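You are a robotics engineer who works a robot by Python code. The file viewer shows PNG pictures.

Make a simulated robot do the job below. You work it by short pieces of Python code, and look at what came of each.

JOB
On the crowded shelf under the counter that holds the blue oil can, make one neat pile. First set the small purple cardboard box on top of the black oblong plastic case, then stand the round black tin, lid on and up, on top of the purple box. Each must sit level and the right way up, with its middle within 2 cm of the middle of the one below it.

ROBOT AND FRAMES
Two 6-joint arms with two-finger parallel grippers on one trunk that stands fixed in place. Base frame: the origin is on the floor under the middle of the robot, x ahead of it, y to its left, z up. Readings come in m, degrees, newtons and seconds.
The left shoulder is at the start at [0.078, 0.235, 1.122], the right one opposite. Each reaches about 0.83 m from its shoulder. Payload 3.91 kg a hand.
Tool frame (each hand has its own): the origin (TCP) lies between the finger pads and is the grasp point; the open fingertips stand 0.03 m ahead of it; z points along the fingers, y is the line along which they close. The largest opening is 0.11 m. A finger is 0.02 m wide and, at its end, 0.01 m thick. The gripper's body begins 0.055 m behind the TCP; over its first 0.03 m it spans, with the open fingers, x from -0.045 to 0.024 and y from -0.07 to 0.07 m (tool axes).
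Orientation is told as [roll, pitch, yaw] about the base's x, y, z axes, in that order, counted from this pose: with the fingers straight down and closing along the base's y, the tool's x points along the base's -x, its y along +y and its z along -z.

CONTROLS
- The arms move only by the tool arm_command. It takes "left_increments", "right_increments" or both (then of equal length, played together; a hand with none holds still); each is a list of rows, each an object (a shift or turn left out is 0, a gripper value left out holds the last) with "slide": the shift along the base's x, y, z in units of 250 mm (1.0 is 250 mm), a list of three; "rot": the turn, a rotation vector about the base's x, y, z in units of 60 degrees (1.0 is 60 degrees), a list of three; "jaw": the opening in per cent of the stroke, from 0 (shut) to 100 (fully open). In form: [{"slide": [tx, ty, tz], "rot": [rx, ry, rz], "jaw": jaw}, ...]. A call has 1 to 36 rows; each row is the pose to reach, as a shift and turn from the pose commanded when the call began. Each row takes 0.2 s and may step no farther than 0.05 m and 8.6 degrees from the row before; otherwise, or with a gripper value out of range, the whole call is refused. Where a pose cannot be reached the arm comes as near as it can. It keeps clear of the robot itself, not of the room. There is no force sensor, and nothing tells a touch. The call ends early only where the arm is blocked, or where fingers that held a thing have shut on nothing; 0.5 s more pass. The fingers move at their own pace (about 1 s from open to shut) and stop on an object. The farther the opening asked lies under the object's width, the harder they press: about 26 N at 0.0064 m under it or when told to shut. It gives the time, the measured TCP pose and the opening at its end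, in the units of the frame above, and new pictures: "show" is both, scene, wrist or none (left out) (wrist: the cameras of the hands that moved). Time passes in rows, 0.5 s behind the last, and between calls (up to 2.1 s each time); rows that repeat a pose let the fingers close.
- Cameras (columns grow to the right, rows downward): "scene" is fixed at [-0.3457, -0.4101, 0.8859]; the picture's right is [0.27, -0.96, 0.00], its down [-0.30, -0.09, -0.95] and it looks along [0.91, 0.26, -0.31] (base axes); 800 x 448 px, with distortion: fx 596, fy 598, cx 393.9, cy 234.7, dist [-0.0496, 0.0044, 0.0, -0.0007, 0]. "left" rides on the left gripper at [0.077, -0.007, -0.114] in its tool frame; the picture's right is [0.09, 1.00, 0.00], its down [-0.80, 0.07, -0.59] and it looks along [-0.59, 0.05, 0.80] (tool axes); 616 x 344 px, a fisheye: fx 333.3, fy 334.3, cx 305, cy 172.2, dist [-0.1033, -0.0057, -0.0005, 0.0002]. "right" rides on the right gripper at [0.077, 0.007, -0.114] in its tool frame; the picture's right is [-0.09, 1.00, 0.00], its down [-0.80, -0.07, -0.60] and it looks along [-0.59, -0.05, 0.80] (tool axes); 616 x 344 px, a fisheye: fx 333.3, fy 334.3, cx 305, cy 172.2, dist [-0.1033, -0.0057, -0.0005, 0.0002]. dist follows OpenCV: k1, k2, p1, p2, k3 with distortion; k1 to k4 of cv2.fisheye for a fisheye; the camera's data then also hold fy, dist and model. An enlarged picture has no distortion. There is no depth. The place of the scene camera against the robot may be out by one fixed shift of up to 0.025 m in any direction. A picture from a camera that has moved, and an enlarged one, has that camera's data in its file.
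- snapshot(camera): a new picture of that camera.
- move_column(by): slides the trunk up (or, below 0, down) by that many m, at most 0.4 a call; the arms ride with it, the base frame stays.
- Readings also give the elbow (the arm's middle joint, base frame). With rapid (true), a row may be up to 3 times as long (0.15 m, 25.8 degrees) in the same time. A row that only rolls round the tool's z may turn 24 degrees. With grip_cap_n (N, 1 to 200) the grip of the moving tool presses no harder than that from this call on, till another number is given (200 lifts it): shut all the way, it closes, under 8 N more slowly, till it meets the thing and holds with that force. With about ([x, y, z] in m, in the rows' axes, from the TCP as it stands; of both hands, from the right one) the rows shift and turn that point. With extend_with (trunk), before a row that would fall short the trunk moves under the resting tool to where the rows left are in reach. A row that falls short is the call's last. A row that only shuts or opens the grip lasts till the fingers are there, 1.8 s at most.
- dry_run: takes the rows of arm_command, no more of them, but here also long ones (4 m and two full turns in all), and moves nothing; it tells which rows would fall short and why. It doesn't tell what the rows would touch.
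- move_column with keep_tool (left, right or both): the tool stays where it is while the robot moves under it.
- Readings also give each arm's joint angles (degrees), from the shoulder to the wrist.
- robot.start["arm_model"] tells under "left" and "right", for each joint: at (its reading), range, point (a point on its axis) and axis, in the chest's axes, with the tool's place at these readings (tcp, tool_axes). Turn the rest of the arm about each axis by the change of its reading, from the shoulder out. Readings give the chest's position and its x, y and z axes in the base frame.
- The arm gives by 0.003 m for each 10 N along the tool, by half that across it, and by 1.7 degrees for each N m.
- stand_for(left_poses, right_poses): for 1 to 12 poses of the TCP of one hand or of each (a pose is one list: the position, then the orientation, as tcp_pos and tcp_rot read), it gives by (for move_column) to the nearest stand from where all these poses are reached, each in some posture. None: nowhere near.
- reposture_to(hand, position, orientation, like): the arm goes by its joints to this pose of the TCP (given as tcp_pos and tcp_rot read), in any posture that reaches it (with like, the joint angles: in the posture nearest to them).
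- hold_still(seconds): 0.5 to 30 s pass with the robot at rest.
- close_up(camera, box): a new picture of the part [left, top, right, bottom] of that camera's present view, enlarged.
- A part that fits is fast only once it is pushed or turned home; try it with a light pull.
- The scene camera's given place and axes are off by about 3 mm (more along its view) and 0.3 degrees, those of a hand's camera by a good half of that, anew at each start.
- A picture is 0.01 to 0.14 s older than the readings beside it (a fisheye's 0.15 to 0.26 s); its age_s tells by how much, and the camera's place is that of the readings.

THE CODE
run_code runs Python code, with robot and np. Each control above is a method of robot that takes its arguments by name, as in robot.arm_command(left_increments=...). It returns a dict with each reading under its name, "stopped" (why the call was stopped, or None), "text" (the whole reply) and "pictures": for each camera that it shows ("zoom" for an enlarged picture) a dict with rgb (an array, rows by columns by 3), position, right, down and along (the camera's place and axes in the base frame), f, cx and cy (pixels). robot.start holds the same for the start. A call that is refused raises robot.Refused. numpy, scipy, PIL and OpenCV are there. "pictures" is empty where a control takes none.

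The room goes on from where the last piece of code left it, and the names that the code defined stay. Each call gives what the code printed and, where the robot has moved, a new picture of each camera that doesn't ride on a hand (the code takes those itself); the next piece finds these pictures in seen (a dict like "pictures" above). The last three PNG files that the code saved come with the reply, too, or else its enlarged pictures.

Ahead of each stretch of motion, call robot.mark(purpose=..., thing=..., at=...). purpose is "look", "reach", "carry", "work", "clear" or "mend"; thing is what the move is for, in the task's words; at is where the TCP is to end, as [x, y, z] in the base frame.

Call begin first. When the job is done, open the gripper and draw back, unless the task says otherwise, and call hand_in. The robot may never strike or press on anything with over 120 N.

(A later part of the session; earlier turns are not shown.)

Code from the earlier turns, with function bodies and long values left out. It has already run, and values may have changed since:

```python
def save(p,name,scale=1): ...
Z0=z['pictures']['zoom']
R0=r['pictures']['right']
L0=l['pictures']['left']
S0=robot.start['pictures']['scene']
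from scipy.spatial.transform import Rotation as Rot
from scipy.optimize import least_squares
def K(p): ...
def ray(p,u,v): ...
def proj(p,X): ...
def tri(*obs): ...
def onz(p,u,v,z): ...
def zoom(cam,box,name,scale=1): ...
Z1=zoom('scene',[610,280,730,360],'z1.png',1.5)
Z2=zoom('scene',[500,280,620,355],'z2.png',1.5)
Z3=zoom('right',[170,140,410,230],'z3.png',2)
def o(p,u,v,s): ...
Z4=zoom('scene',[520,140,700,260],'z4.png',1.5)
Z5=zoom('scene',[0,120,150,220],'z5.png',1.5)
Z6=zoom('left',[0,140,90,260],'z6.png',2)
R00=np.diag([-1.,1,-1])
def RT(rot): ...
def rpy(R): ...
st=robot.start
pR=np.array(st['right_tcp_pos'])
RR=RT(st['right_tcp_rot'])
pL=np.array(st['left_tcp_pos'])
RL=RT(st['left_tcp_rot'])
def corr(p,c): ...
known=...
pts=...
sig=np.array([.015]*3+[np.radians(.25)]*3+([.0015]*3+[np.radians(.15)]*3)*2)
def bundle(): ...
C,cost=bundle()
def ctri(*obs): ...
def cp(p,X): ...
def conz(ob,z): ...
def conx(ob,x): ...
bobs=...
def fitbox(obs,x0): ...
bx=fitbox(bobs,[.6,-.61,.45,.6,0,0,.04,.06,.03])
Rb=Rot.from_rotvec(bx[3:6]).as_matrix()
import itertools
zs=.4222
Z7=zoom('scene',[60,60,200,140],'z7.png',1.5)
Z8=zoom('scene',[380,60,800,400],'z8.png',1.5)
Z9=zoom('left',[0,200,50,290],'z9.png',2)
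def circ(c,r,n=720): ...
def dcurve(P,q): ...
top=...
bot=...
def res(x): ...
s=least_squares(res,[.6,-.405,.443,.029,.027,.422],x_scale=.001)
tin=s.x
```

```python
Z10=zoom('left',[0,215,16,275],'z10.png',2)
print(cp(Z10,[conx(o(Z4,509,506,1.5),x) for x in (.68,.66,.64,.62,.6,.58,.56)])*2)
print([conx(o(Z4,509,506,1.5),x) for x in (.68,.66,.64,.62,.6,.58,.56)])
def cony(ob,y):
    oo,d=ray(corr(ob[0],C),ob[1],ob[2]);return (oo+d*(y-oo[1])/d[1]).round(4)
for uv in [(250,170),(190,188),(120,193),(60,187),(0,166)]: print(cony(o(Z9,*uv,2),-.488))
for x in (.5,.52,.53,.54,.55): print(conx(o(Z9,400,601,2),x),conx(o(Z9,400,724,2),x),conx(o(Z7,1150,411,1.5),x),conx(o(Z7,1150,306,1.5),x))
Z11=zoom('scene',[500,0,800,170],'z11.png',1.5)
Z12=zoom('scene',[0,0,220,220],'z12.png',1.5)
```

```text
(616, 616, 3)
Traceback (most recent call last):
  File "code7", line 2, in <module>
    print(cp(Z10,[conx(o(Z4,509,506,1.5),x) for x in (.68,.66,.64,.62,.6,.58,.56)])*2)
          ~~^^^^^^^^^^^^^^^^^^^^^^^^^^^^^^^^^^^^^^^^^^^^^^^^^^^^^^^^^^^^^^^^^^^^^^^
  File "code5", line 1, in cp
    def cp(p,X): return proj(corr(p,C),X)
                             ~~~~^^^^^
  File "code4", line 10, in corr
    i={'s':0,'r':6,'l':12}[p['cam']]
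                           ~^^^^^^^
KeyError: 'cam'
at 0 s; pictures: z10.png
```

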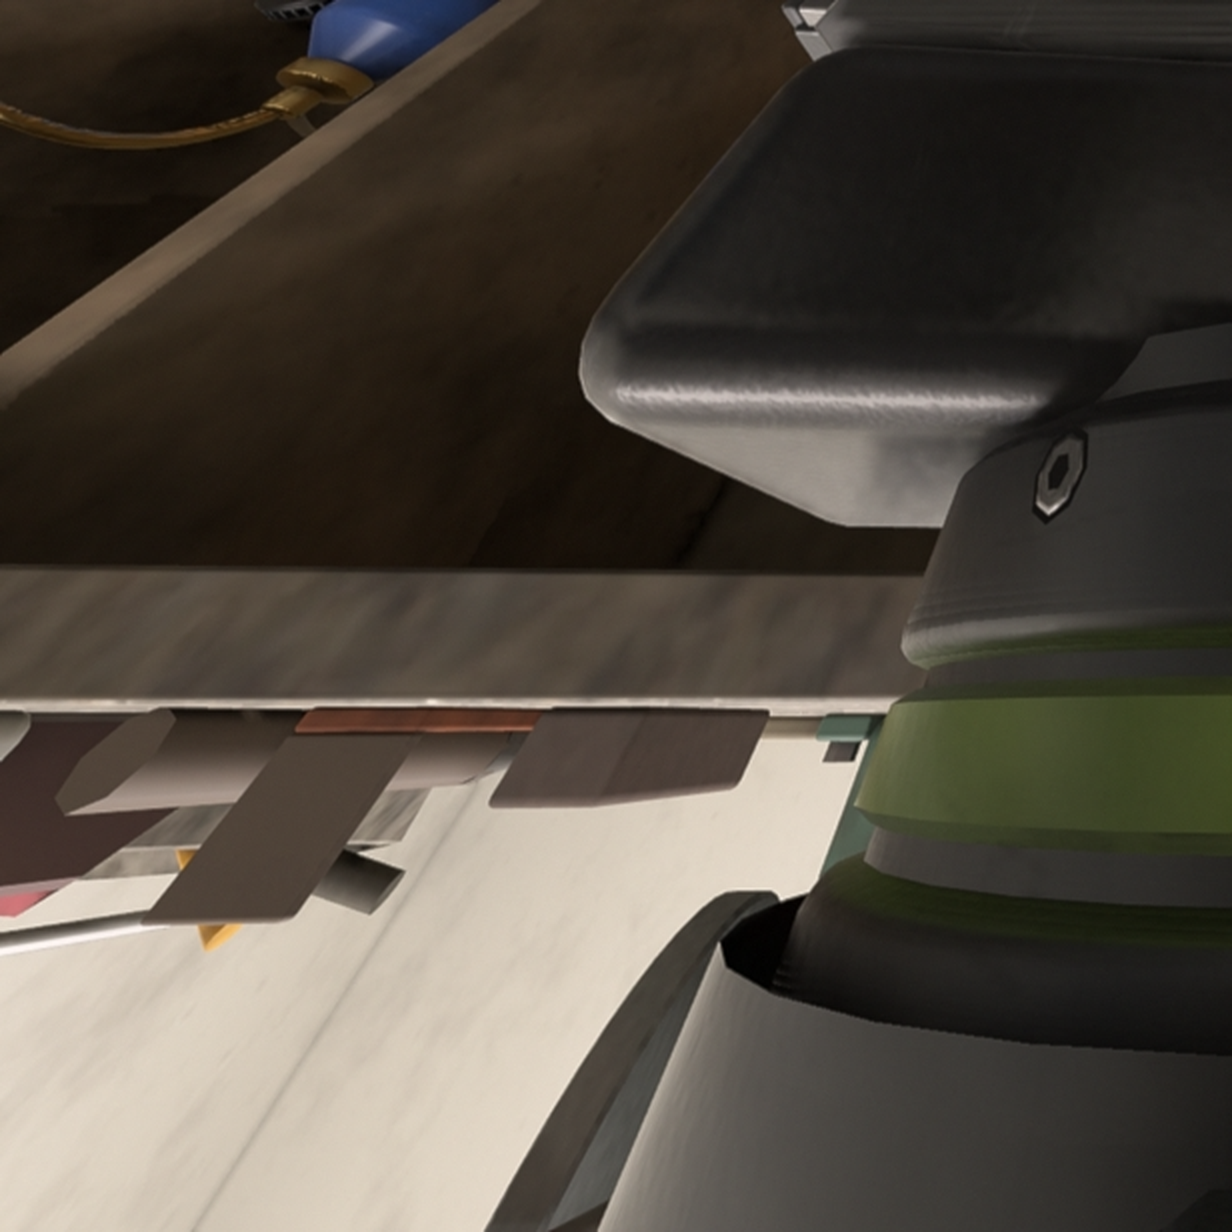

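```python
cur=dict(st)
def tag(p,cam):
    p['cam']=cam[0]
    if cam!='scene': p['Rt']=RT(cur[cam+'_tcp_rot'])
    return p
def zoom(cam,box,name,scale=1):
    z=robot.close_up(camera=cam,box=box)['pictures']['zoom'];save(z,name,scale);return tag(z,cam)
tag(Z9,'left');tag(Z10,'left');tag(Z7,'scene');tag(Z8,'scene')
print(cp(Z10,[conx(o(Z4,509,506,1.5),x) for x in (.68,.66,.64,.62,.6,.58,.56)])*2)
print([conx(o(Z4,509,506,1.5),x) for x in (.68,.66,.64,.62,.6,.58,.56)])
def cony(ob,y):
    oo,d=ray(corr(ob[0],C),ob[1],ob[2]);return (oo+d*(y-oo[1])/d[1]).round(4)
for uv in [(250,170),(190,188),(120,193),(60,187),(0,166)]: print(cony(o(Z9,*uv,2),-.488))
for x in (.5,.52,.53,.54,.55): print(conx(o(Z9,400,601,2),x),conx(o(Z9,400,724,2),x),conx(o(Z7,1150,411,1.5),x),conx(o(Z7,1150,306,1.5),x))
Z11=zoom('scene',[500,0,800,170],'z11.png',1.5)
Z12=zoom('scene',[0,0,220,220],'z12.png',1.5)
Z13=zoom('left',[0,232,12,250],'z13.png',2)
```

```text
[[ 160.60926839  117.9179126 ]
 [ 113.01724414  108.64436638]
 [  61.0903104    98.52614115]
 [   4.20794041   87.44232415]
 [ -58.37476183   75.24776863]
 [-127.55986356   61.76670223]
 [-204.45036514   46.78419977]]
[array([ 0.68  , -0.4942,  0.5754]), array([ 0.66  , -0.4929,  0.5815]), array([ 0.64  , -0.4916,  0.5876]), array([ 0.62  , -0.4903,  0.5937]), array([ 0.6   , -0.489 ,  0.5998]), array([ 0.58  , -0.4877,  0.6059]), array([ 0.56  , -0.4864,  0.612 ])]
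[ 0.71   -0.488   0.5547]
[ 0.6977 -0.488   0.5755]
[ 0.6764 -0.488   0.5913]
[ 0.655  -0.488   0.5997]
[ 0.6284 -0.488   0.6024]
[0.5    0.0154 0.7797] [0.5    0.0368 0.799 ] [0.5    0.1374 0.7803] [0.5    0.1349 0.8003]
[ 0.52   -0.0014  0.7779] [0.52   0.0216 0.7987] [0.52   0.1509 0.7778] [0.52   0.1484 0.7982]
[ 0.53   -0.0098  0.777 ] [0.53   0.0141 0.7986] [0.53   0.1577 0.7765] [0.53   0.1552 0.7972]
[ 0.54   -0.0182  0.7761] [0.54   0.0065 0.7984] [0.54   0.1645 0.7753] [0.54   0.1619 0.7962]
[ 0.55   -0.0266  0.7751] [ 0.55   -0.001   0.7983] [0.55   0.1713 0.774 ] [0.55   0.1687 0.7952]
at 0 s; pictures: z11.png, z12.png, z13.png
```

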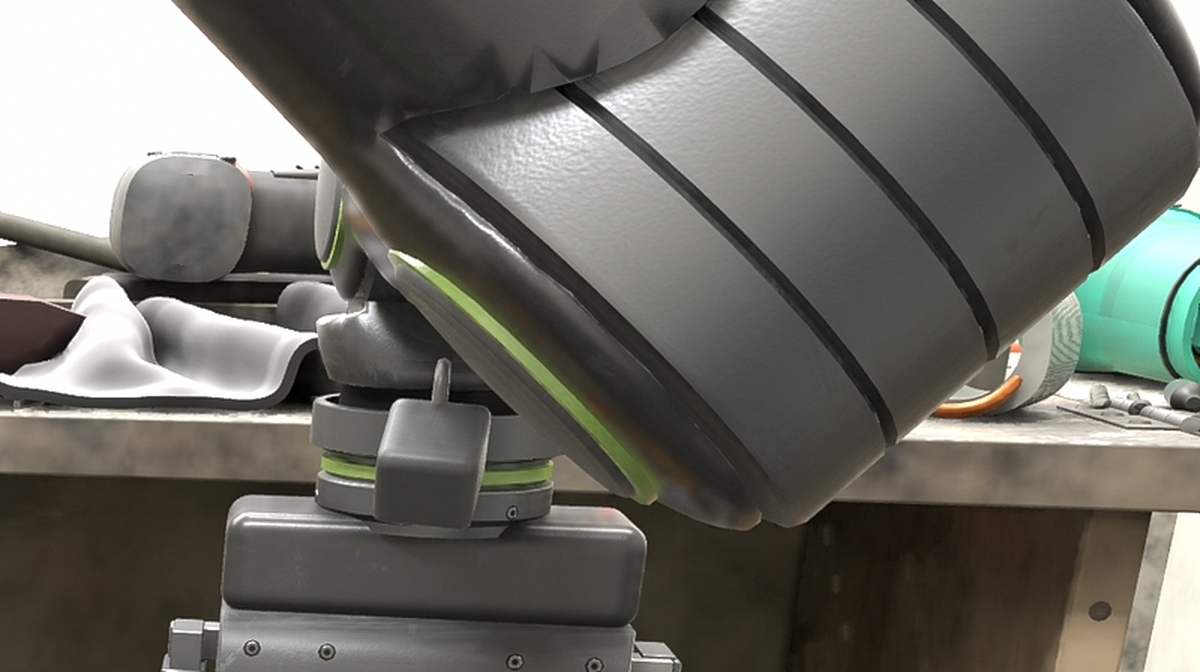

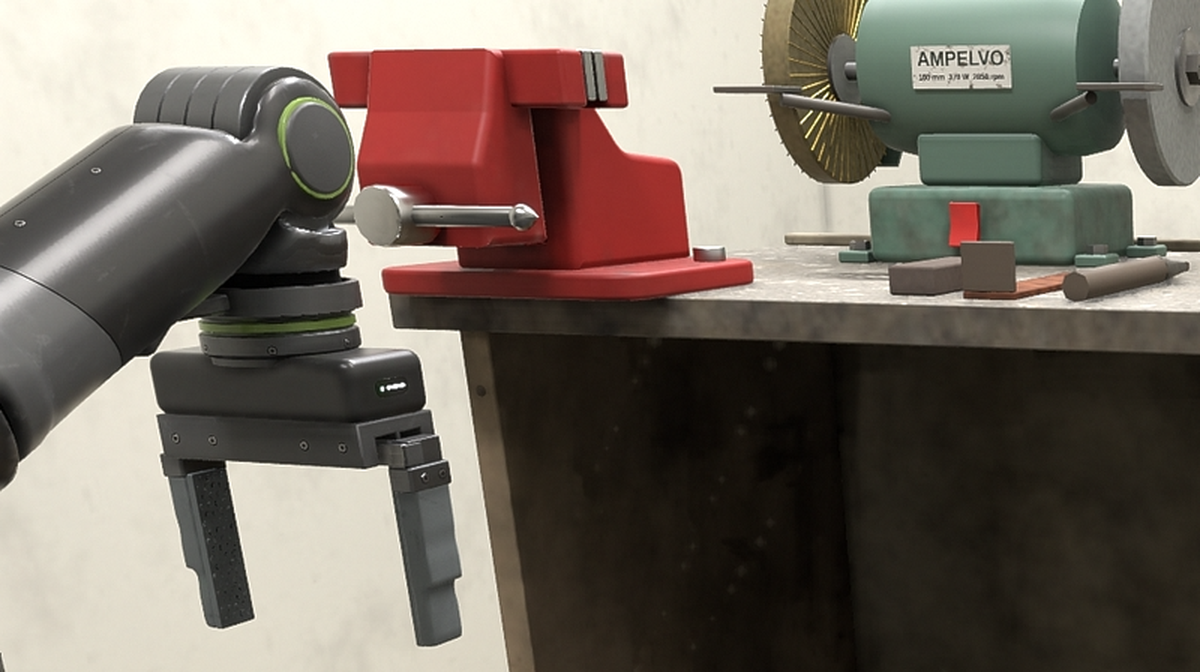

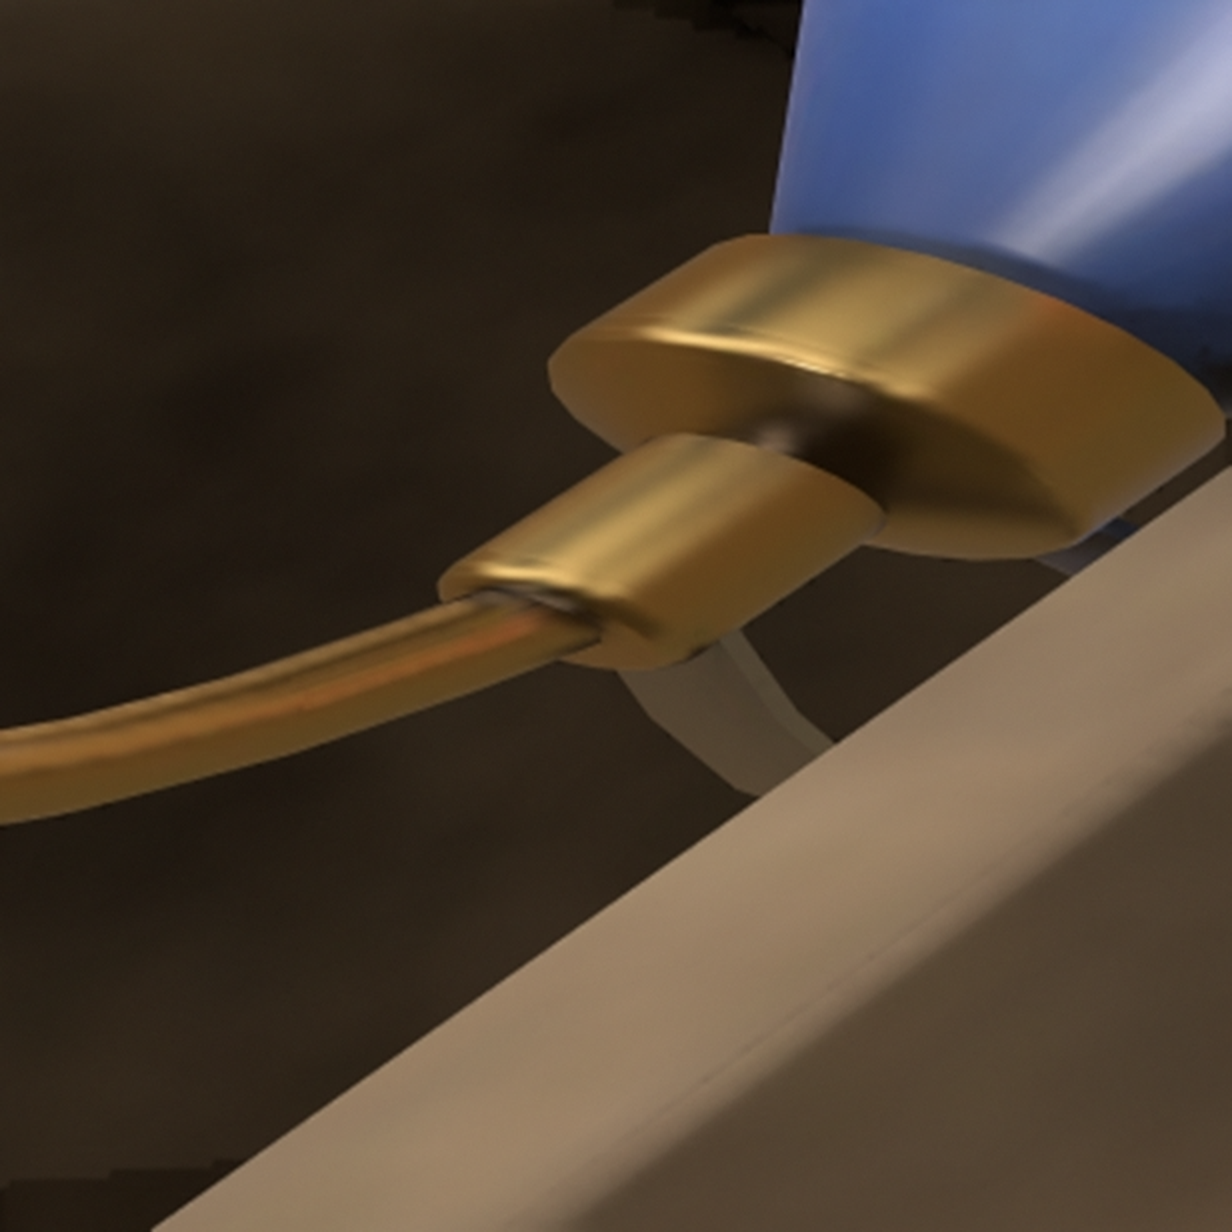

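```python
am=st['arm_model']['right']
AT=np.array(am['at']);PT=np.array(am['point']);AX=np.array(am['axis']);RG=np.array(am['range'])
T0=np.array(am['tcp']);TA=np.array(am['tool_axes']).T
def fk(q,ch):
    R=np.eye(3);t=np.zeros(3);P=[];A=[]
    for i in range(7):
        P.append(R@PT[i]+t);A.append(R@AX[i])
        if i==2: continue
        Ri=Rot.from_rotvec(AX[i]/np.linalg.norm(AX[i])*np.radians(q[i]-AT[i])).as_matrix()
        t=t+R@(PT[i]-Ri@PT[i]);R=R@Ri
    return R@T0+t+ch,R@TA,np.array(P)+ch,np.array(A)
idx=[0,1,3,4,5,6]
def ik(p,R,ch,q0):
    def res(x):
        q=np.zeros(7);q[idx]=x;a,b,_,_=fk(q,ch)
        return np.concatenate([(a-p)*10,Rot.from_matrix(b@R.T).as_rotvec()])
    s=least_squares(res,np.clip(np.array(q0)[idx],RG[idx,0]+.01,RG[idx,1]-.01),bounds=(RG[idx,0],RG[idx,1]));q=np.zeros(7);q[idx]=s.x
    return q,np.linalg.norm(s.fun)
ch0=np.array(st['chest position'])
def Rz(a): return Rot.from_euler('z',a,degrees=True).as_matrix()
def Ry(a): return Rot.from_euler('y',a,degrees=True).as_matrix()
def Rl(lean,yaw): return Rz(yaw)@Ry(-lean)@R00   # lean: wrist goes toward camera side
def interp(a,b,t): return a[0]+(b[0]-a[0])*t, Rot.from_rotvec(Rot.from_matrix(b[1]@a[1].T).as_rotvec()*t).as_matrix()@a[1]
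print(Rl(55,0).round(2),Rl(20,-98.7).round(2))
for dz in (-.15,-.2,-.25,-.3,-.35):
    ch=ch0+[0,0,dz];q=AT.copy();print('dz',dz)
    W=[(pR+[0,0,dz],RR),(np.array([.48,-.6,.50]),Rl(15,-98.7)),(np.array([.606,-.61,.46]),Rl(18,-98.7)),(np.array([.49,-.6,.49]),Rl(18,-98.7)),(np.array([.52,-.5,.51]),Rl(52,0)),(np.array([.6,-.5,.495]),Rl(52,0)),(np.array([.59,-.4,.448]),Rl(60,0)),(np.array([.59,-.5,.53]),Rl(60,0))]
    for a,b in zip(W[:-1],W[1:]):
        for t in np.linspace(0,1,7)[1:]:
            q,e=ik(*interp(a,b,t),ch,q)
        P=fk(q,ch)[2];print(q.round(0),round(e,3),'elbow',P[3].round(3),'fa',P[4].round(3),'wrist',P[5].round(3))
print('vise knob',cony(o(S0,88,68,1),.27),cony(o(S0,88,68,1),.24))
Z14=zoom('scene',[570,205,620,245],'z14.png',1.5)
Z15=zoom('scene',[570,80,660,145],'z15.png',1.5)
print(cp(Z15,R0['position'])*1.5)
```

```text
[[-0.57  0.    0.82]
 [ 0.    1.    0.  ]
 [-0.82  0.   -0.57]] [[ 0.14  0.99 -0.05]
 [ 0.93 -0.15 -0.34]
 [-0.34  0.   -0.94]]
dz -0.15
[ 21.  40.   0.  55.  24. -81.  84.] 0.0 elbow [ 0.218 -0.454  0.734] fa [ 0.3   -0.493  0.708] wrist [ 0.487 -0.551  0.684]
[ 46.  33.   0.   7.  10. -42.  79.] 0.334 elbow [ 0.345 -0.394  0.795] fa [ 0.404 -0.44   0.736] wrist [ 0.554 -0.527  0.643]
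[ 48.  37.   0.   2.  13. -67.  73.] 0.239 elbow [ 0.348 -0.412  0.817] fa [ 0.402 -0.464  0.758] wrist [ 0.542 -0.566  0.665]
[  30.   39.    0.    2.  125.  -73. -110.] 0.669 elbow [ 0.265 -0.442  0.753] fa [ 0.292 -0.5    0.684] wrist [ 0.387 -0.618  0.557]
[  37.   35.    0.    2.  116.  -52. -103.] 0.407 elbow [ 0.305 -0.417  0.768] fa [ 0.345 -0.469  0.699] wrist [ 0.463 -0.573  0.58 ]
[  31.   22.    0.    2.  153.  -53. -140.] 0.437 elbow [ 0.284 -0.351  0.707] fa [ 0.317 -0.385  0.625] wrist [ 0.422 -0.451  0.472]
[  35.   36.    0.    2.  133.  -63. -116.] 0.51 elbow [ 0.291 -0.424  0.76 ] fa [ 0.327 -0.478  0.691] wrist [ 0.437 -0.586  0.568]
dz -0.2
[ 20.  44.   0.  64.  27. -89.  86.] 0.0 elbow [ 0.208 -0.473  0.697] fa [ 0.295 -0.507  0.683] wrist [ 0.487 -0.551  0.684]
[ 50.  35.   0.   7.  10. -53.  77.] 0.186 elbow [ 0.36  -0.399  0.772] fa [ 0.423 -0.446  0.719] wrist [ 0.58  -0.537  0.641]
[ 52.  39.   0.   2.  13. -77.  71.] 0.349 elbow [ 0.358 -0.419  0.793] fa [ 0.415 -0.473  0.74 ] wrist [ 0.562 -0.579  0.661]
[  33.   43.    0.    2.  118.  -82. -102.] 0.815 elbow [ 0.276 -0.457  0.73 ] fa [ 0.308 -0.52   0.666] wrist [ 0.409 -0.647  0.553]
[ 41.  39.   0.   2. 109. -63. -95.] 0.561 elbow [ 0.314 -0.434  0.744] fa [ 0.357 -0.491  0.681] wrist [ 0.479 -0.604  0.576]
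[  32.   25.    0.    2.  148.  -64. -134.] 0.638 elbow [ 0.289 -0.368  0.67 ] fa [ 0.324 -0.407  0.59 ] wrist [ 0.432 -0.484  0.445]
[  38.   40.    0.    2.  126.  -72. -108.] 0.659 elbow [ 0.3   -0.441  0.735] fa [ 0.339 -0.499  0.672] wrist [ 0.453 -0.617  0.562]
dz -0.25
[ 20.  48.   0.  71.  31. -96.  88.] 0.0 elbow [ 0.204 -0.49   0.665] fa [ 0.294 -0.52   0.661] wrist [ 0.487 -0.551  0.684]
[ 55.  37.   0.   7.   9. -62.  76.] 0.073 elbow [ 0.372 -0.403  0.749] fa [ 0.439 -0.453  0.703] wrist [ 0.601 -0.546  0.641]
[ 57.  42.   0.   2.  12. -86.  70.] 0.44 elbow [ 0.366 -0.426  0.77 ] fa [ 0.426 -0.482  0.723] wrist [ 0.577 -0.592  0.658]
[ 38.  47.   0.   2. 110. -91. -94.] 0.941 elbow [ 0.29 -0.47  0.71] fa [ 0.326 -0.536  0.653] wrist [ 0.435 -0.67   0.557]
[ 45.  43.   0.   2. 100. -72. -87.] 0.686 elbow [ 0.326 -0.446  0.724] fa [ 0.372 -0.507  0.668] wrist [ 0.5   -0.628  0.58 ]
[  35.   29.    0.    2.  140.  -73. -125.] 0.816 elbow [ 0.299 -0.387  0.639] fa [ 0.337 -0.431  0.564] wrist [ 0.451 -0.518  0.429]
[  42.   44.    0.    2.  117.  -80. -100.] 0.785 elbow [ 0.311 -0.455  0.716] fa [ 0.354 -0.517  0.659] wrist [ 0.474 -0.643  0.565]
dz -0.3
[  21.   53.    0.   76.   35. -102.   90.] 0.0 elbow [ 0.204 -0.506  0.636] fa [ 0.295 -0.531  0.643] wrist [ 0.487 -0.551  0.684]
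[ 55.  39.   0.  17.  10. -76.  75.] 0.0 elbow [ 0.366 -0.415  0.703] fa [ 0.441 -0.463  0.671] wrist [ 0.615 -0.552  0.641]
[  23.   50.    0.   74.   29. -102.   88.] 0.0 elbow [ 0.216 -0.494  0.626] fa [ 0.307 -0.519  0.631] wrist [ 0.499 -0.542  0.671]
[ -4.  56.   0. 101.  46. -41.  13.] 0.0 elbow [ 0.081 -0.525  0.626] fa [ 0.175 -0.528  0.619] wrist [ 0.37  -0.5    0.627]
[ 11.  46.   0.  85.  46. -46.  -1.] 0.0 elbow [ 0.161 -0.483  0.588] fa [ 0.255 -0.498  0.586] wrist [ 0.45  -0.5    0.612]
[  6.  29.   0.  93.  26. -38.   4.] 0.0 elbow [ 0.136 -0.404  0.52 ] fa [ 0.23  -0.409  0.516] wrist [ 0.425 -0.4    0.543]
[  7.  49.   0.  92.  46. -38.   5.] 0.0 elbow [ 0.136 -0.499  0.599] fa [ 0.23  -0.51   0.599] wrist [ 0.425 -0.5    0.625]
dz -0.35
[  23.   57.    0.   80.   39. -108.   91.] 0.0 elbow [ 0.208 -0.52   0.61 ] fa [ 0.299 -0.541  0.626] wrist [ 0.487 -0.551  0.684]
[ 51.  41.   0.  32.  12. -88.  76.] 0.0 elbow [ 0.351 -0.431  0.645] fa [ 0.433 -0.476  0.632] wrist [ 0.615 -0.552  0.641]
[  25.   54.    0.   78.   33. -107.   89.] 0.0 elbow [ 0.219 -0.508  0.599] fa [ 0.31  -0.53   0.614] wrist [ 0.499 -0.542  0.671]
[ -4.  64.   0. 106.  49. -43.  20.] 0.0 elbow [ 0.084 -0.55   0.619] fa [ 0.179 -0.546  0.616] wrist [ 0.37  -0.5    0.627]
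[ 12.  51.   0.  91.  47. -51.   5.] 0.0 elbow [ 0.164 -0.503  0.562] fa [ 0.258 -0.512  0.569] wrist [ 0.45  -0.5    0.612]
[  7.  33.   0. 100.  25. -45.  10.] 0.0 elbow [ 0.142 -0.425  0.484] fa [ 0.236 -0.424  0.492] wrist [ 0.425 -0.4    0.543]
[  8.  55.   0.  97.  47. -42.  11.] 0.0 elbow [ 0.139 -0.521  0.578] fa [ 0.234 -0.525  0.586] wrist [ 0.425 -0.5    0.625]
vise knob [0.4273 0.27   0.8457] [0.3946 0.24   0.8474]
[[543.92828853 486.47597397]]
at 0 s; pictures: z14.png, z15.png
```

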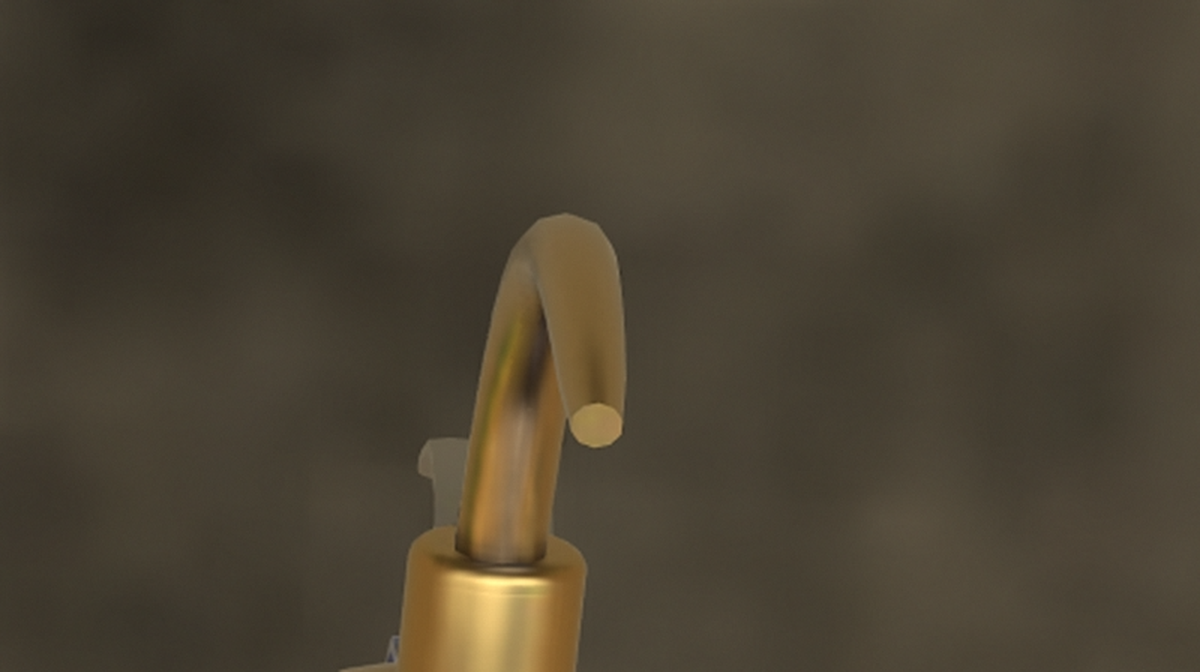

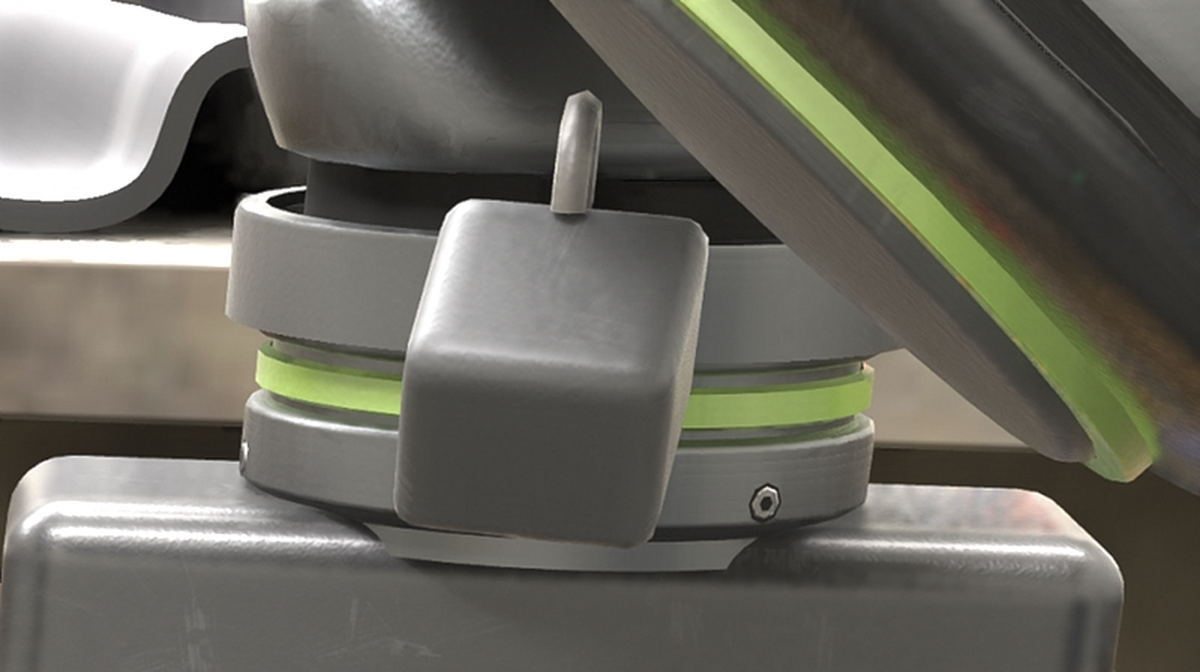

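```python
def grid(lo,hi,h=.006):
    g=np.stack(np.meshgrid(*[np.linspace(a,b,max(2,int(np.ceil((b-a)/h))+1)) for a,b in zip(lo,hi)],indexing='ij'),-1).reshape(-1,3)
    m=np.isclose(g,lo).any(1)|np.isclose(g,hi).any(1);return g[m]
def handpts(w):
    d={}
    f=np.vstack([grid([-.01,w/2,.005],[.01,w/2+.01,.03],.003),grid([-.012,w/2,-.055],[.012,w/2+.015,.005],.004)])
    d['fing']=np.vstack([f,f*[1,-1,1]])
    d['body']=grid([-.045,-.07,-.105],[.025,.07,-.055])
    d['wrist']=np.vstack([circ([0,0,z],.038,24) for z in np.arange(-.165,-.1,.006)])
    d['cam']=np.vstack([grid([.066,-.009,-.152],[.102,.023,-.106]),grid([.03,-.009,-.14],[.07,.023,-.115])])
    return d
def sbox(P,c,R,h):
    q=np.abs((P-c)@R)-h;return np.linalg.norm(np.maximum(q,0),axis=1)+np.minimum(q.max(1),0)
def abox(lo,hi): lo=np.array(lo);hi=np.array(hi);return lambda P:sbox(P,(lo+hi)/2,np.eye(3),(hi-lo)/2)
def caps(L,r):
    L=np.array(L,float)
    def f(P):
        out=[]
        for a,b in zip(L[:-1],L[1:]):
            t=np.clip((P-a)@(b-a)/((b-a)@(b-a)),0,1);out.append(np.linalg.norm(P-a-t[:,None]*(b-a),axis=1)-r)
        return np.min(out,0)
    return f
def cyl(a,b,r):
    a=np.array(a,float);b=np.array(b,float);L=np.linalg.norm(b-a);u=(b-a)/L
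    def f(P):
        t=(P-a)@u;q=np.stack([np.linalg.norm(P-a-t[:,None]*u,axis=1)-r,np.abs(t-L/2)-L/2],1)
        return np.linalg.norm(np.maximum(q,0),axis=1)+np.minimum(q.max(1),0)
    return f
OB={'shelf':abox([.55,-.7,.402],[.93,.3,.422]),'wall':abox([.54,-.722,0],[.93,-.70,.78]),'div':abox([.54,-.214,0],[.93,-.194,.78]),'top':abox([.515,-.76,.777],[1,.35,.8]),
'spout':caps([[.712,-.488,.55],[.6977,-.488,.5755],[.6764,-.488,.5913],[.655,-.488,.5997],[.628,-.489,.6024],[.598,-.489,.599]],.0035),
'can':cyl([.714,-.488,.422],[.714,-.488,.53],.038),'case':abox([.568,-.5235,.422],[.647,-.474,.472]),
'tin':cyl([.6076,-.4017,.422],[.6076,-.4017,.4437],.0305),'file':cyl([.575,-.664,.434],[.67,-.662,.434],.013),
'rot1':cyl([.585,-.588,.433],[.64,-.587,.44],.013),'rot2':cyl([.635,-.587,.44],[.70,-.587,.447],.02),'rot3':cyl([.70,-.587,.448],[.72,-.587,.45],.028),
'brush':abox([.575,-.32,.422],[.8,-.26,.44]),
'box':lambda P:sbox(P,bx[:3],Rb,bx[6:]/2)}
def clear(p,R,w,q,ch,skip=(),held=None):
    H={k:p+v@R.T for k,v in handpts(w).items()}
    if held is not None: H['held']=p+held@R.T
    P=fk(q,ch)[2];fa=np.linspace(P[5],P[4],25);ua=np.linspace(P[3],P[1],20)
    out=[]
    for n,f in OB.items():
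        if n in skip: continue
        for k,v in H.items(): out.append((round(float(f(v).min()),3),k,n))
        out.append((round(float(f(fa).min()-.05),3),'fore',n));out.append((round(float(f(ua).min()-.07),3),'upper',n))
    return sorted(out)
def Rx(a): return Rot.from_euler('x',a,degrees=True).as_matrix()
lean=52.
Rtb=Rl(lean,-90)@Rz(180)      # tool in box axes
ptb=np.array([0,.012,.0155])
Rg=Rb@Rtb;pg=bx[:3]+Rb@ptb
print(pg,rpy(Rg),Rg.round(2))
casec=np.array([.6075,-.4988,.472])
Rp=Rz(90)@Rtb;pp=casec+[0,0,bx[8]/2]+Rz(90)@ptb
print(pp,rpy(Rp))
heldb=(grid(-bx[6:]/2,bx[6:]/2,.004)-ptb)@Rtb
def mid(t): return interp((pg,Rg),(pp,Rp),t)[1]
for dz in (-.34,-.37,-.40):
    ch=ch0+[0,0,dz];q=AT.copy();print('dz',dz)
    W=[(pR+[0,0,dz],RR,.11,None),(np.array([.49,-.60,.52]),Rg,.07,None),(np.array([.606,-.615,.52]),Rg,.07,None),(pg,Rg,.07,None),(pg+[-.003,-.003,.03],Rg,.05,heldb),(np.array([.57,-.58,.52]),mid(.5),.05,heldb),(np.array([.575,-.52,.525]),mid(.95),.05,heldb),(pp+[0,0,.012],Rp,.05,heldb),(pp,Rp,.07,None)]
    for a,b in zip(W[:-1],W[1:]):
        for t in np.linspace(0,1,7)[1:]:
            q,e=ik(*interp(a,b,t),ch,q)
        print(q.round(0),round(e,3),clear(b[0],b[1],b[2],q,ch,skip=('box',) if b[3] is not None else (),held=b[3])[:4])
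```

```text
[ 0.60632793 -0.61168083  0.47054909] [ 0.30807568 18.24689635 81.37011597] [[-0.14 -0.99 -0.05]
 [-0.94  0.15 -0.31]
 [ 0.31  0.01 -0.95]]
[ 0.5955     -0.4988      0.50209009] [1.27222187e-14 5.20000000e+01 1.80000000e+02]
dz -0.34
[  26.   55.    0.   79.   34. -110.  -91.] 0.0 [(0.028, 'fore', 'top'), (0.051, 'body', 'spout'), (0.051, 'fing', 'box'), (0.061, 'cam', 'wall')]
[  53.   44.    0.   37.   12.  -95. -105.] 0.0 [(0.02, 'fing', 'box'), (0.021, 'cam', 'wall'), (0.027, 'fore', 'top'), (0.038, 'fing', 'rot2')]
[  52.   41.    0.   31.   12.  -88. -104.] 0.0 [(0.008, 'fing', 'rot2'), (0.01, 'fing', 'box'), (0.014, 'fing', 'rot1'), (0.015, 'fing', 'file')]
[  52.   43.    0.   36.   13.  -93. -105.] 0.0 [(0.018, 'held', 'rot2'), (0.02, 'held', 'file'), (0.021, 'cam', 'wall'), (0.023, 'fing', 'rot2')]
[  21.   53.    0.   86.   30.  -80. -128.] 0.0 [(0.017, 'body', 'spout'), (0.03, 'held', 'rot2'), (0.033, 'held', 'rot1'), (0.034, 'held', 'case')]
[   9.   57.    0.   95.   48.  -52. -165.] 0.0 [(0.022, 'held', 'case'), (0.027, 'fing', 'case'), (0.047, 'body', 'spout'), (0.051, 'held', 'rot2')]
[  12.   52.    0.   93.   46.  -52. -172.] 0.018 [(0.012, 'held', 'case'), (0.016, 'fing', 'case'), (0.039, 'held', 'can'), (0.04, 'body', 'spout')]
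[  11.   50.    0.   92.   45.  -51. -172.] 0.03 [(0.011, 'fing', 'case'), (0.039, 'fing', 'tin'), (0.042, 'fing', 'box'), (0.042, 'fing', 'rot2')]
dz -0.37
[  28.   57.    0.   80.   36. -113.  -90.] 0.0 [(0.028, 'fore', 'top'), (0.051, 'body', 'spout'), (0.051, 'fing', 'box'), (0.061, 'cam', 'wall')]
[  55.   45.    0.   39.   13.  -99. -106.] 0.0 [(0.02, 'fing', 'box'), (0.021, 'cam', 'wall'), (0.027, 'fore', 'top'), (0.038, 'fing', 'rot2')]
[  52.   43.    0.   36.   12.  -93. -105.] 0.0 [(0.008, 'fing', 'rot2'), (0.01, 'fing', 'box'), (0.014, 'fing', 'rot1'), (0.015, 'fing', 'file')]
[  53.   44.    0.   39.   13.  -97. -105.] 0.0 [(0.018, 'held', 'rot2'), (0.02, 'held', 'file'), (0.021, 'cam', 'wall'), (0.023, 'fing', 'rot2')]
[  23.   55.    0.   88.   32.  -84. -127.] 0.0 [(0.017, 'body', 'spout'), (0.03, 'held', 'rot2'), (0.033, 'held', 'rot1'), (0.034, 'held', 'case')]
[  10.   61.    0.   97.   50.  -54. -163.] 0.0 [(0.022, 'held', 'case'), (0.027, 'fing', 'case'), (0.047, 'body', 'spout'), (0.051, 'held', 'rot2')]
[  13.   55.    0.   95.   49.  -54. -171.] 0.0 [(0.012, 'held', 'case'), (0.016, 'fing', 'case'), (0.039, 'held', 'can'), (0.04, 'body', 'spout')]
[  12.   54.    0.   94.   49.  -53. -172.] 0.0 [(0.011, 'fing', 'case'), (0.039, 'fing', 'tin'), (0.042, 'fing', 'box'), (0.042, 'fing', 'rot2')]
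dz -0.4
[  29.   60.    0.   82.   39. -115.  -90.] 0.025 [(0.029, 'fore', 'top'), (0.051, 'body', 'spout'), (0.051, 'fing', 'box'), (0.061, 'cam', 'wall')]
[  57.   46.    0.   41.   12. -102. -107.] 0.0 [(0.02, 'fing', 'box'), (0.021, 'cam', 'wall'), (0.027, 'fore', 'top'), (0.038, 'fing', 'rot2')]
[  53.   44.    0.   39.   13.  -97. -105.] 0.0 [(0.008, 'fing', 'rot2'), (0.01, 'fing', 'box'), (0.014, 'fing', 'rot1'), (0.015, 'fing', 'file')]
[  55.   46.    0.   41.   13. -101. -106.] 0.0 [(0.018, 'held', 'rot2'), (0.02, 'held', 'file'), (0.021, 'cam', 'wall'), (0.023, 'fing', 'rot2')]
[  25.   57.    0.   89.   34.  -87. -127.] 0.0 [(0.017, 'body', 'spout'), (0.03, 'held', 'rot2'), (0.033, 'held', 'rot1'), (0.034, 'held', 'case')]
[  11.   64.    0.   99.   53.  -56. -161.] 0.0 [(0.022, 'held', 'case'), (0.027, 'fing', 'case'), (0.047, 'body', 'spout'), (0.051, 'held', 'rot2')]
[  15.   58.    0.   97.   51.  -56. -169.] 0.0 [(0.012, 'held', 'case'), (0.016, 'fing', 'case'), (0.039, 'held', 'can'), (0.04, 'body', 'spout')]
[  14.   57.    0.   96.   50.  -55. -170.] 0.0 [(0.011, 'fing', 'case'), (0.039, 'fing', 'tin'), (0.042, 'fing', 'box'), (0.042, 'fing', 'rot2')]
at 0 s; pictures: none, as the robot has not moved
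```

```python
q=np.array([14,57,0,96,50,-55,-170.])
RGs=RG.copy();RG[6]=[-200,200]
for dz in (-.36,-.40,-.44):
    for ln in (46,50,54,58):
        a=ik(pp,Rl(ln,0)@Rz(180),ch0+[0,0,dz],q)[0]
        print(dz,ln,a.round(1))
for yaw in (0,-10,-20):
    for p in ([.59,-.40,.448],[.59,-.5,.53],[.52,-.40,.48]):
        print(yaw,p,ik(np.array(p),Rl(60,yaw)@Rz(180),ch0+[0,0,-.4],q)[0].round(1))
RG[:]=RGs
Rpre=Ry(-12)@Rg;ppre=np.array([.47,-.60,.52])
for dz in (-.17,-.3,-.4,-.43):
    a,e=ik(ppre,Rpre,ch0+[0,0,dz],[26,55,0,79,34,-100,-91]);print(a.round(1),round(e,3),clear(ppre,Rpre,.07,a,ch0+[0,0,dz])[:3])
print(robot.stand_for(right_poses=[list(pg)+list(rpy(Rg)),list(pp)+list(rpy(Rp))])['text'])
```

```text
-0.36 46 [  15.2   52.7    0.    91.9   49.2  -60.2 -174. ]
-0.36 50 [  13.1   52.9    0.    92.9   48.6  -54.7 -173.2]
-0.36 54 [  11.1   52.8    0.    93.6   47.6  -49.3 -172.6]
-0.36 58 [   9.3   52.5    0.    94.    46.5  -43.8 -172.1]
-0.4 46 [  17.3   56.7    0.    94.4   51.9  -63.7 -171.1]
-0.4 50 [  15.    57.     0.    95.6   51.   -58.2 -170.1]
-0.4 54 [  12.8   57.2    0.    96.6   49.9  -52.7 -169.1]
-0.4 58 [  10.8   57.1    0.    97.2   48.3  -47.2 -168.1]
-0.44 46 [  20.1   60.4    0.    96.1   54.8  -67.2 -168.9]
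-0.44 50 [  17.5   61.     0.    97.6   54.   -61.5 -167.6]
-0.44 54 [  15.1   61.5    0.    98.7   52.7  -55.8 -166.3]
-0.44 58 [  12.8   61.6    0.    99.6   50.9  -50.3 -164.9]
0 [0.59, -0.4, 0.448] [   8.9   37.8    0.   105.8   26.9  -52.5 -165.1]
0 [0.59, -0.5, 0.53] [   9.9   61.3    0.   100.1   49.3  -45.8 -164.1]
0 [0.52, -0.4, 0.48] [  -1.1   49.     0.   121.1   27.1  -54.1 -151.6]
-10 [0.59, -0.4, 0.448] [  10.1   32.6    0.   107.9   12.7  -59.  -155.4]
-10 [0.59, -0.5, 0.53] [  11.5   57.4    0.   103.8   33.9  -54.  -150.1]
-10 [0.52, -0.4, 0.48] [   1.3   42.     0.   123.5   15.   -64.5 -145.5]
-20 [0.59, -0.4, 0.448] [  12.    27.1    0.   108.4   -0.   -65.7 -148.6]
-20 [0.59, -0.5, 0.53] [  14.1   52.3    0.   105.9   21.4  -63.9 -141.5]
-20 [0.52, -0.4, 0.48] [   4.1   34.3    0.   124.4    3.5  -74.  -142.8]
[ 10.5  45.8   0.   74.1  28.3 -78.1 -86.3] 0.0 [(0.057, 'fore', 'top'), (0.068, 'fing', 'box'), (0.078, 'fing', 'wall')]
[ 12.   59.3   0.   88.6  41.1 -92.6 -79.8] 0.0 [(0.057, 'fore', 'top'), (0.068, 'fing', 'box'), (0.078, 'fing', 'wall')]
[  17.3   69.6    0.    93.1   51.9 -100.8  -76.8] 0.0 [(0.057, 'fore', 'top'), (0.068, 'fing', 'box'), (0.078, 'fing', 'wall')]
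[  19.8   72.1    0.    93.4   54.6 -103.4  -76.6] 0.0 [(0.057, 'fore', 'top'), (0.068, 'fing', 'box'), (0.078, 'fing', 'wall')]
by: None
at 0 s; pictures: scene
```

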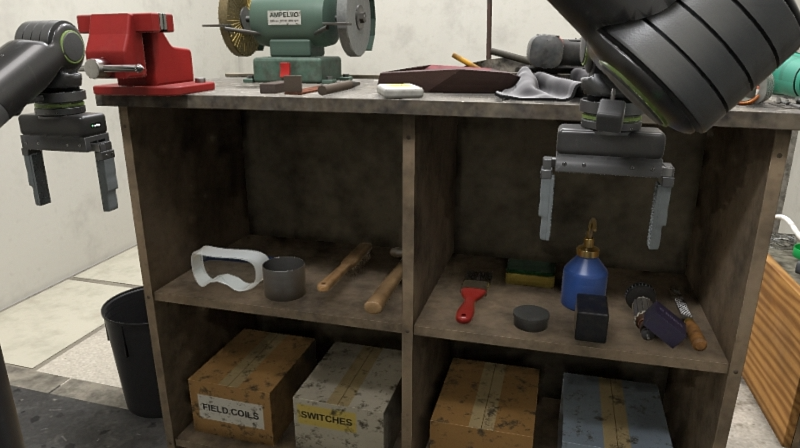

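```python
def P6(p,R): return [float(x) for x in list(p)+list(rpy(R))]
def sf(*ps): return robot.stand_for(right_poses=[P6(*x) for x in ps])['text']
print('grasp',sf((pg,Rg)))
print('grasp flip',sf((pg,Rg@Rz(180))))
print('hover',sf((pg+[0,0,.05],Rg)))
print('pre',sf((ppre,Rpre)))
print('place',sf((pp,Rp)))
print('place flip',sf((pp,Rp@Rz(180))))
for y in (-3,-6,-10,-20): print('place',y,sf((pp,Rz(y)@Rp)), sf((pg,Rg),(pp,Rz(y)@Rp)))
def mkrows(poses,p0,R0_):
    rows=[]
    for ps in poses:
        r={'slide':[float(x) for x in (np.array(ps[0])-p0)/.25],'rot':[float(x) for x in Rot.from_matrix(ps[1]@R0_.T).as_rotvec(degrees=True)/60]}
        if len(ps)>2 and ps[2] is not None: r['jaw']=float(np.clip(ps[2]/.11*100,0,100))
        rows.append(r)
    return rows
print(robot.dry_run(right_increments=mkrows([(ppre,Rpre),(pg,Rg)],pR,RR))['text'])
```

```text
grasp by: None
grasp flip by: None
hover by: None
pre by: -0.3
place by: -0.3
place flip by: -0.3
place -3 by: -0.3 by: None
place -6 by: -0.3 by: None
place -10 by: -0.3 by: None
place -20 by: -0.3 by: None
right hand would fall short: row 2 (row 2: the arm is stretched; short by 0.134 m and 12.0 degrees; the last pose is in reach with the trunk moved by -0.3 m; with extend_with the robot looks for a place from which the rows are in reach)
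at 0 s; pictures: scene
```

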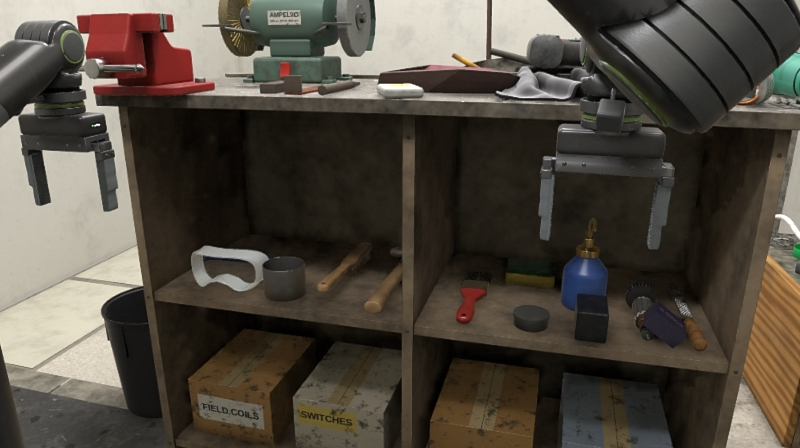

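```python
from scipy.interpolate import PchipInterpolator
def now(): return np.array(cur['right_tcp_pos']),RT(cur['right_tcp_rot'])
def upd(r):
    cur.update({k:v for k,v in r.items() if k not in('pictures','text')});return r
def plan(wps,v=.03,w=7.,start=None,nmin=3):
    p0,Ra=start or now()
    P=np.array([p0]+[x[0] for x in wps]);V=np.array([np.zeros(3)]+[Rot.from_matrix(x[1]@Ra.T).as_rotvec(degrees=True) for x in wps])
    d=np.maximum(np.linalg.norm(np.diff(P,axis=0),axis=1)/v,np.linalg.norm(np.diff(V,axis=0),axis=1)/w)
    s=np.r_[0,np.cumsum(d)];f=PchipInterpolator(s,np.hstack([P,V]))
    n=max(nmin,int(np.ceil(s[-1]*1.25)))
    while True:
        t=(np.arange(n)+.5)/n;vel=np.minimum(1,np.minimum(t/.2,(1-t)/.3));u=np.cumsum(vel)/vel.sum()*s[-1]
        X=f(np.clip(u,0,s[-1]));out=[(x[:3],Rot.from_rotvec(x[3:],degrees=True).as_matrix()@Ra) for x in X]
        al=[(p0,Ra)]+out
        if all(np.linalg.norm(b[0]-a[0])<.048 and Rot.from_matrix(b[1]@a[1].T).magnitude()<np.radians(8.3) for a,b in zip(al[:-1],al[1:])): return out
        n+=1
def check(path,w,skip=(),held=None,ch=None,q=None):
    ch=np.array(cur['chest position']) if ch is None else ch;q=np.array(cur['right_joint angles']) if q is None else q
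    for x in path:
        q,e=ik(x[0],x[1],ch,q);print(x[0].round(3),q.round(0),round(e,3),clear(x[0],x[1],x[2] if len(x)>2 else w,q,ch,skip,held)[:3])
    return q
def go(path,**kw):
    r=upd(robot.arm_command(right_increments=mkrows(path,*now()),**kw));print(r['text']);return r
def snap(cam,name,s=2):
    p=tag(robot.snapshot(camera=cam)['pictures'][cam],cam);save(p,name,s);return p
ppre=np.array([.46,-.585,.535])
path=plan([(ppre,Rpre)]);n=len(path)
path=[(a,b,.11+(.072-.11)*min(1,(i+1)/8)) for i,(a,b) in enumerate(path)]
check(path,.11)
d=robot.dry_run(right_increments=mkrows(path,*now()));print(d['text'])
if 'short' not in d['text'] or 'no row' in d['text'].lower():
    robot.mark(purpose='reach',thing='small purple cardboard box',at=[float(x) for x in pg])
    go(path)
    R1=snap('right','r1.png')
```

```text
[ 0.358 -0.479  0.687] [ -6.  48.   0. 100.  47. -91.   5.] 0.0 [(0.11, 'body', 'top'), (0.119, 'wrist', 'top'), (0.124, 'fore', 'top')]
[ 0.363 -0.484  0.68 ] [ -5.  46.   0.  98.  45. -91.  -0.] 0.0 [(0.101, 'body', 'top'), (0.113, 'wrist', 'top'), (0.117, 'fore', 'top')]
[ 0.371 -0.492  0.669] [ -3.  45.   0.  95.  42. -91.  -8.] 0.0 [(0.087, 'body', 'top'), (0.104, 'fore', 'top'), (0.105, 'wrist', 'top')]
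[ 0.38  -0.502  0.655] [ -2.  43.   0.  90.  38. -89. -17.] 0.0 [(0.072, 'body', 'top'), (0.091, 'fore', 'top'), (0.096, 'wrist', 'top')]
[ 0.389 -0.511  0.642] [  0.  41.   0.  86.  34. -88. -26.] 0.0 [(0.062, 'body', 'top'), (0.079, 'fore', 'top'), (0.087, 'wrist', 'top')]
[ 0.398 -0.521  0.628] [  2.  39.   0.  82.  31. -85. -35.] 0.0 [(0.058, 'body', 'top'), (0.069, 'fore', 'top'), (0.08, 'wrist', 'top')]
[ 0.407 -0.53   0.614] [  3.  38.   0.  78.  28. -82. -44.] 0.0 [(0.061, 'fore', 'top'), (0.062, 'body', 'top'), (0.072, 'wrist', 'top')]
[ 0.416 -0.54   0.6  ] [  5.  37.   0.  73.  25. -78. -52.] 0.0 [(0.054, 'fore', 'top'), (0.067, 'wrist', 'top'), (0.071, 'body', 'top')]
[ 0.425 -0.549  0.587] [  7.  36.   0.  68.  23. -74. -61.] 0.0 [(0.049, 'fore', 'top'), (0.066, 'wrist', 'top'), (0.083, 'body', 'top')]
[ 0.435 -0.559  0.573] [  9.  35.   0.  62.  21. -69. -69.] 0.0 [(0.046, 'fore', 'top'), (0.068, 'wrist', 'top'), (0.093, 'body', 'top')]
[ 0.444 -0.568  0.559] [ 11.  34.   0.  56.  20. -64. -77.] 0.0 [(0.047, 'fore', 'top'), (0.074, 'wrist', 'top'), (0.09, 'body', 'spout')]
[ 0.451 -0.576  0.549] [ 13.  33.   0.  51.  19. -59. -84.] 0.0 [(0.049, 'fore', 'top'), (0.08, 'wrist', 'top'), (0.085, 'body', 'spout')]
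[ 0.456 -0.581  0.541] [ 15.  33.   0.  47.  18. -55. -89.] 0.0 [(0.052, 'fore', 'top'), (0.082, 'body', 'spout'), (0.085, 'wrist', 'top')]
[ 0.459 -0.584  0.537] [ 16.  33.   0.  44.  18. -53. -92.] 0.0 [(0.054, 'fore', 'top'), (0.08, 'body', 'spout'), (0.082, 'fing', 'box')]
[ 0.46  -0.585  0.535] [ 16.  33.   0.  43.  18. -52. -93.] 0.0 [(0.054, 'fore', 'top'), (0.08, 'body', 'spout'), (0.081, 'fing', 'box')]
every row is in reach
time_s: 3.5
left_tcp_pos: [0.3251, 0.2332, 0.6891]
left_tcp_rot: [0.0, 0.0, 0.0]
left_width: 0.11
left_joint angles: [-7.7, -2.4, 0.0, 122.9, -2.5, -115.2, -3.3]
left_elbow: [0.0556, 0.2181, 0.7746]
right_tcp_pos: [0.4601, -0.5863, 0.5349]
right_tcp_rot: [-12.0, 15.7, 77.8]
right_width: 0.0722
right_joint angles: [15.6, 32.9, 0.0, 44.2, 18.7, -52.9, -92.5]
right_elbow: [0.1954, -0.4202, 0.8467]
right joints allow a turn about the tool's z of: [260.0, -80.0]
trunk travel left (down, up): [-0.617, 0.323]
chest position: [0.0022, -0.0023, 1.122]
chest axes: [[1.0, 0.0, -0.0026], [0.0, 1.0, 0.0014], [0.0026, -0.0014, 1.0]]
at 4 s; pictures: scene, r1.png
```

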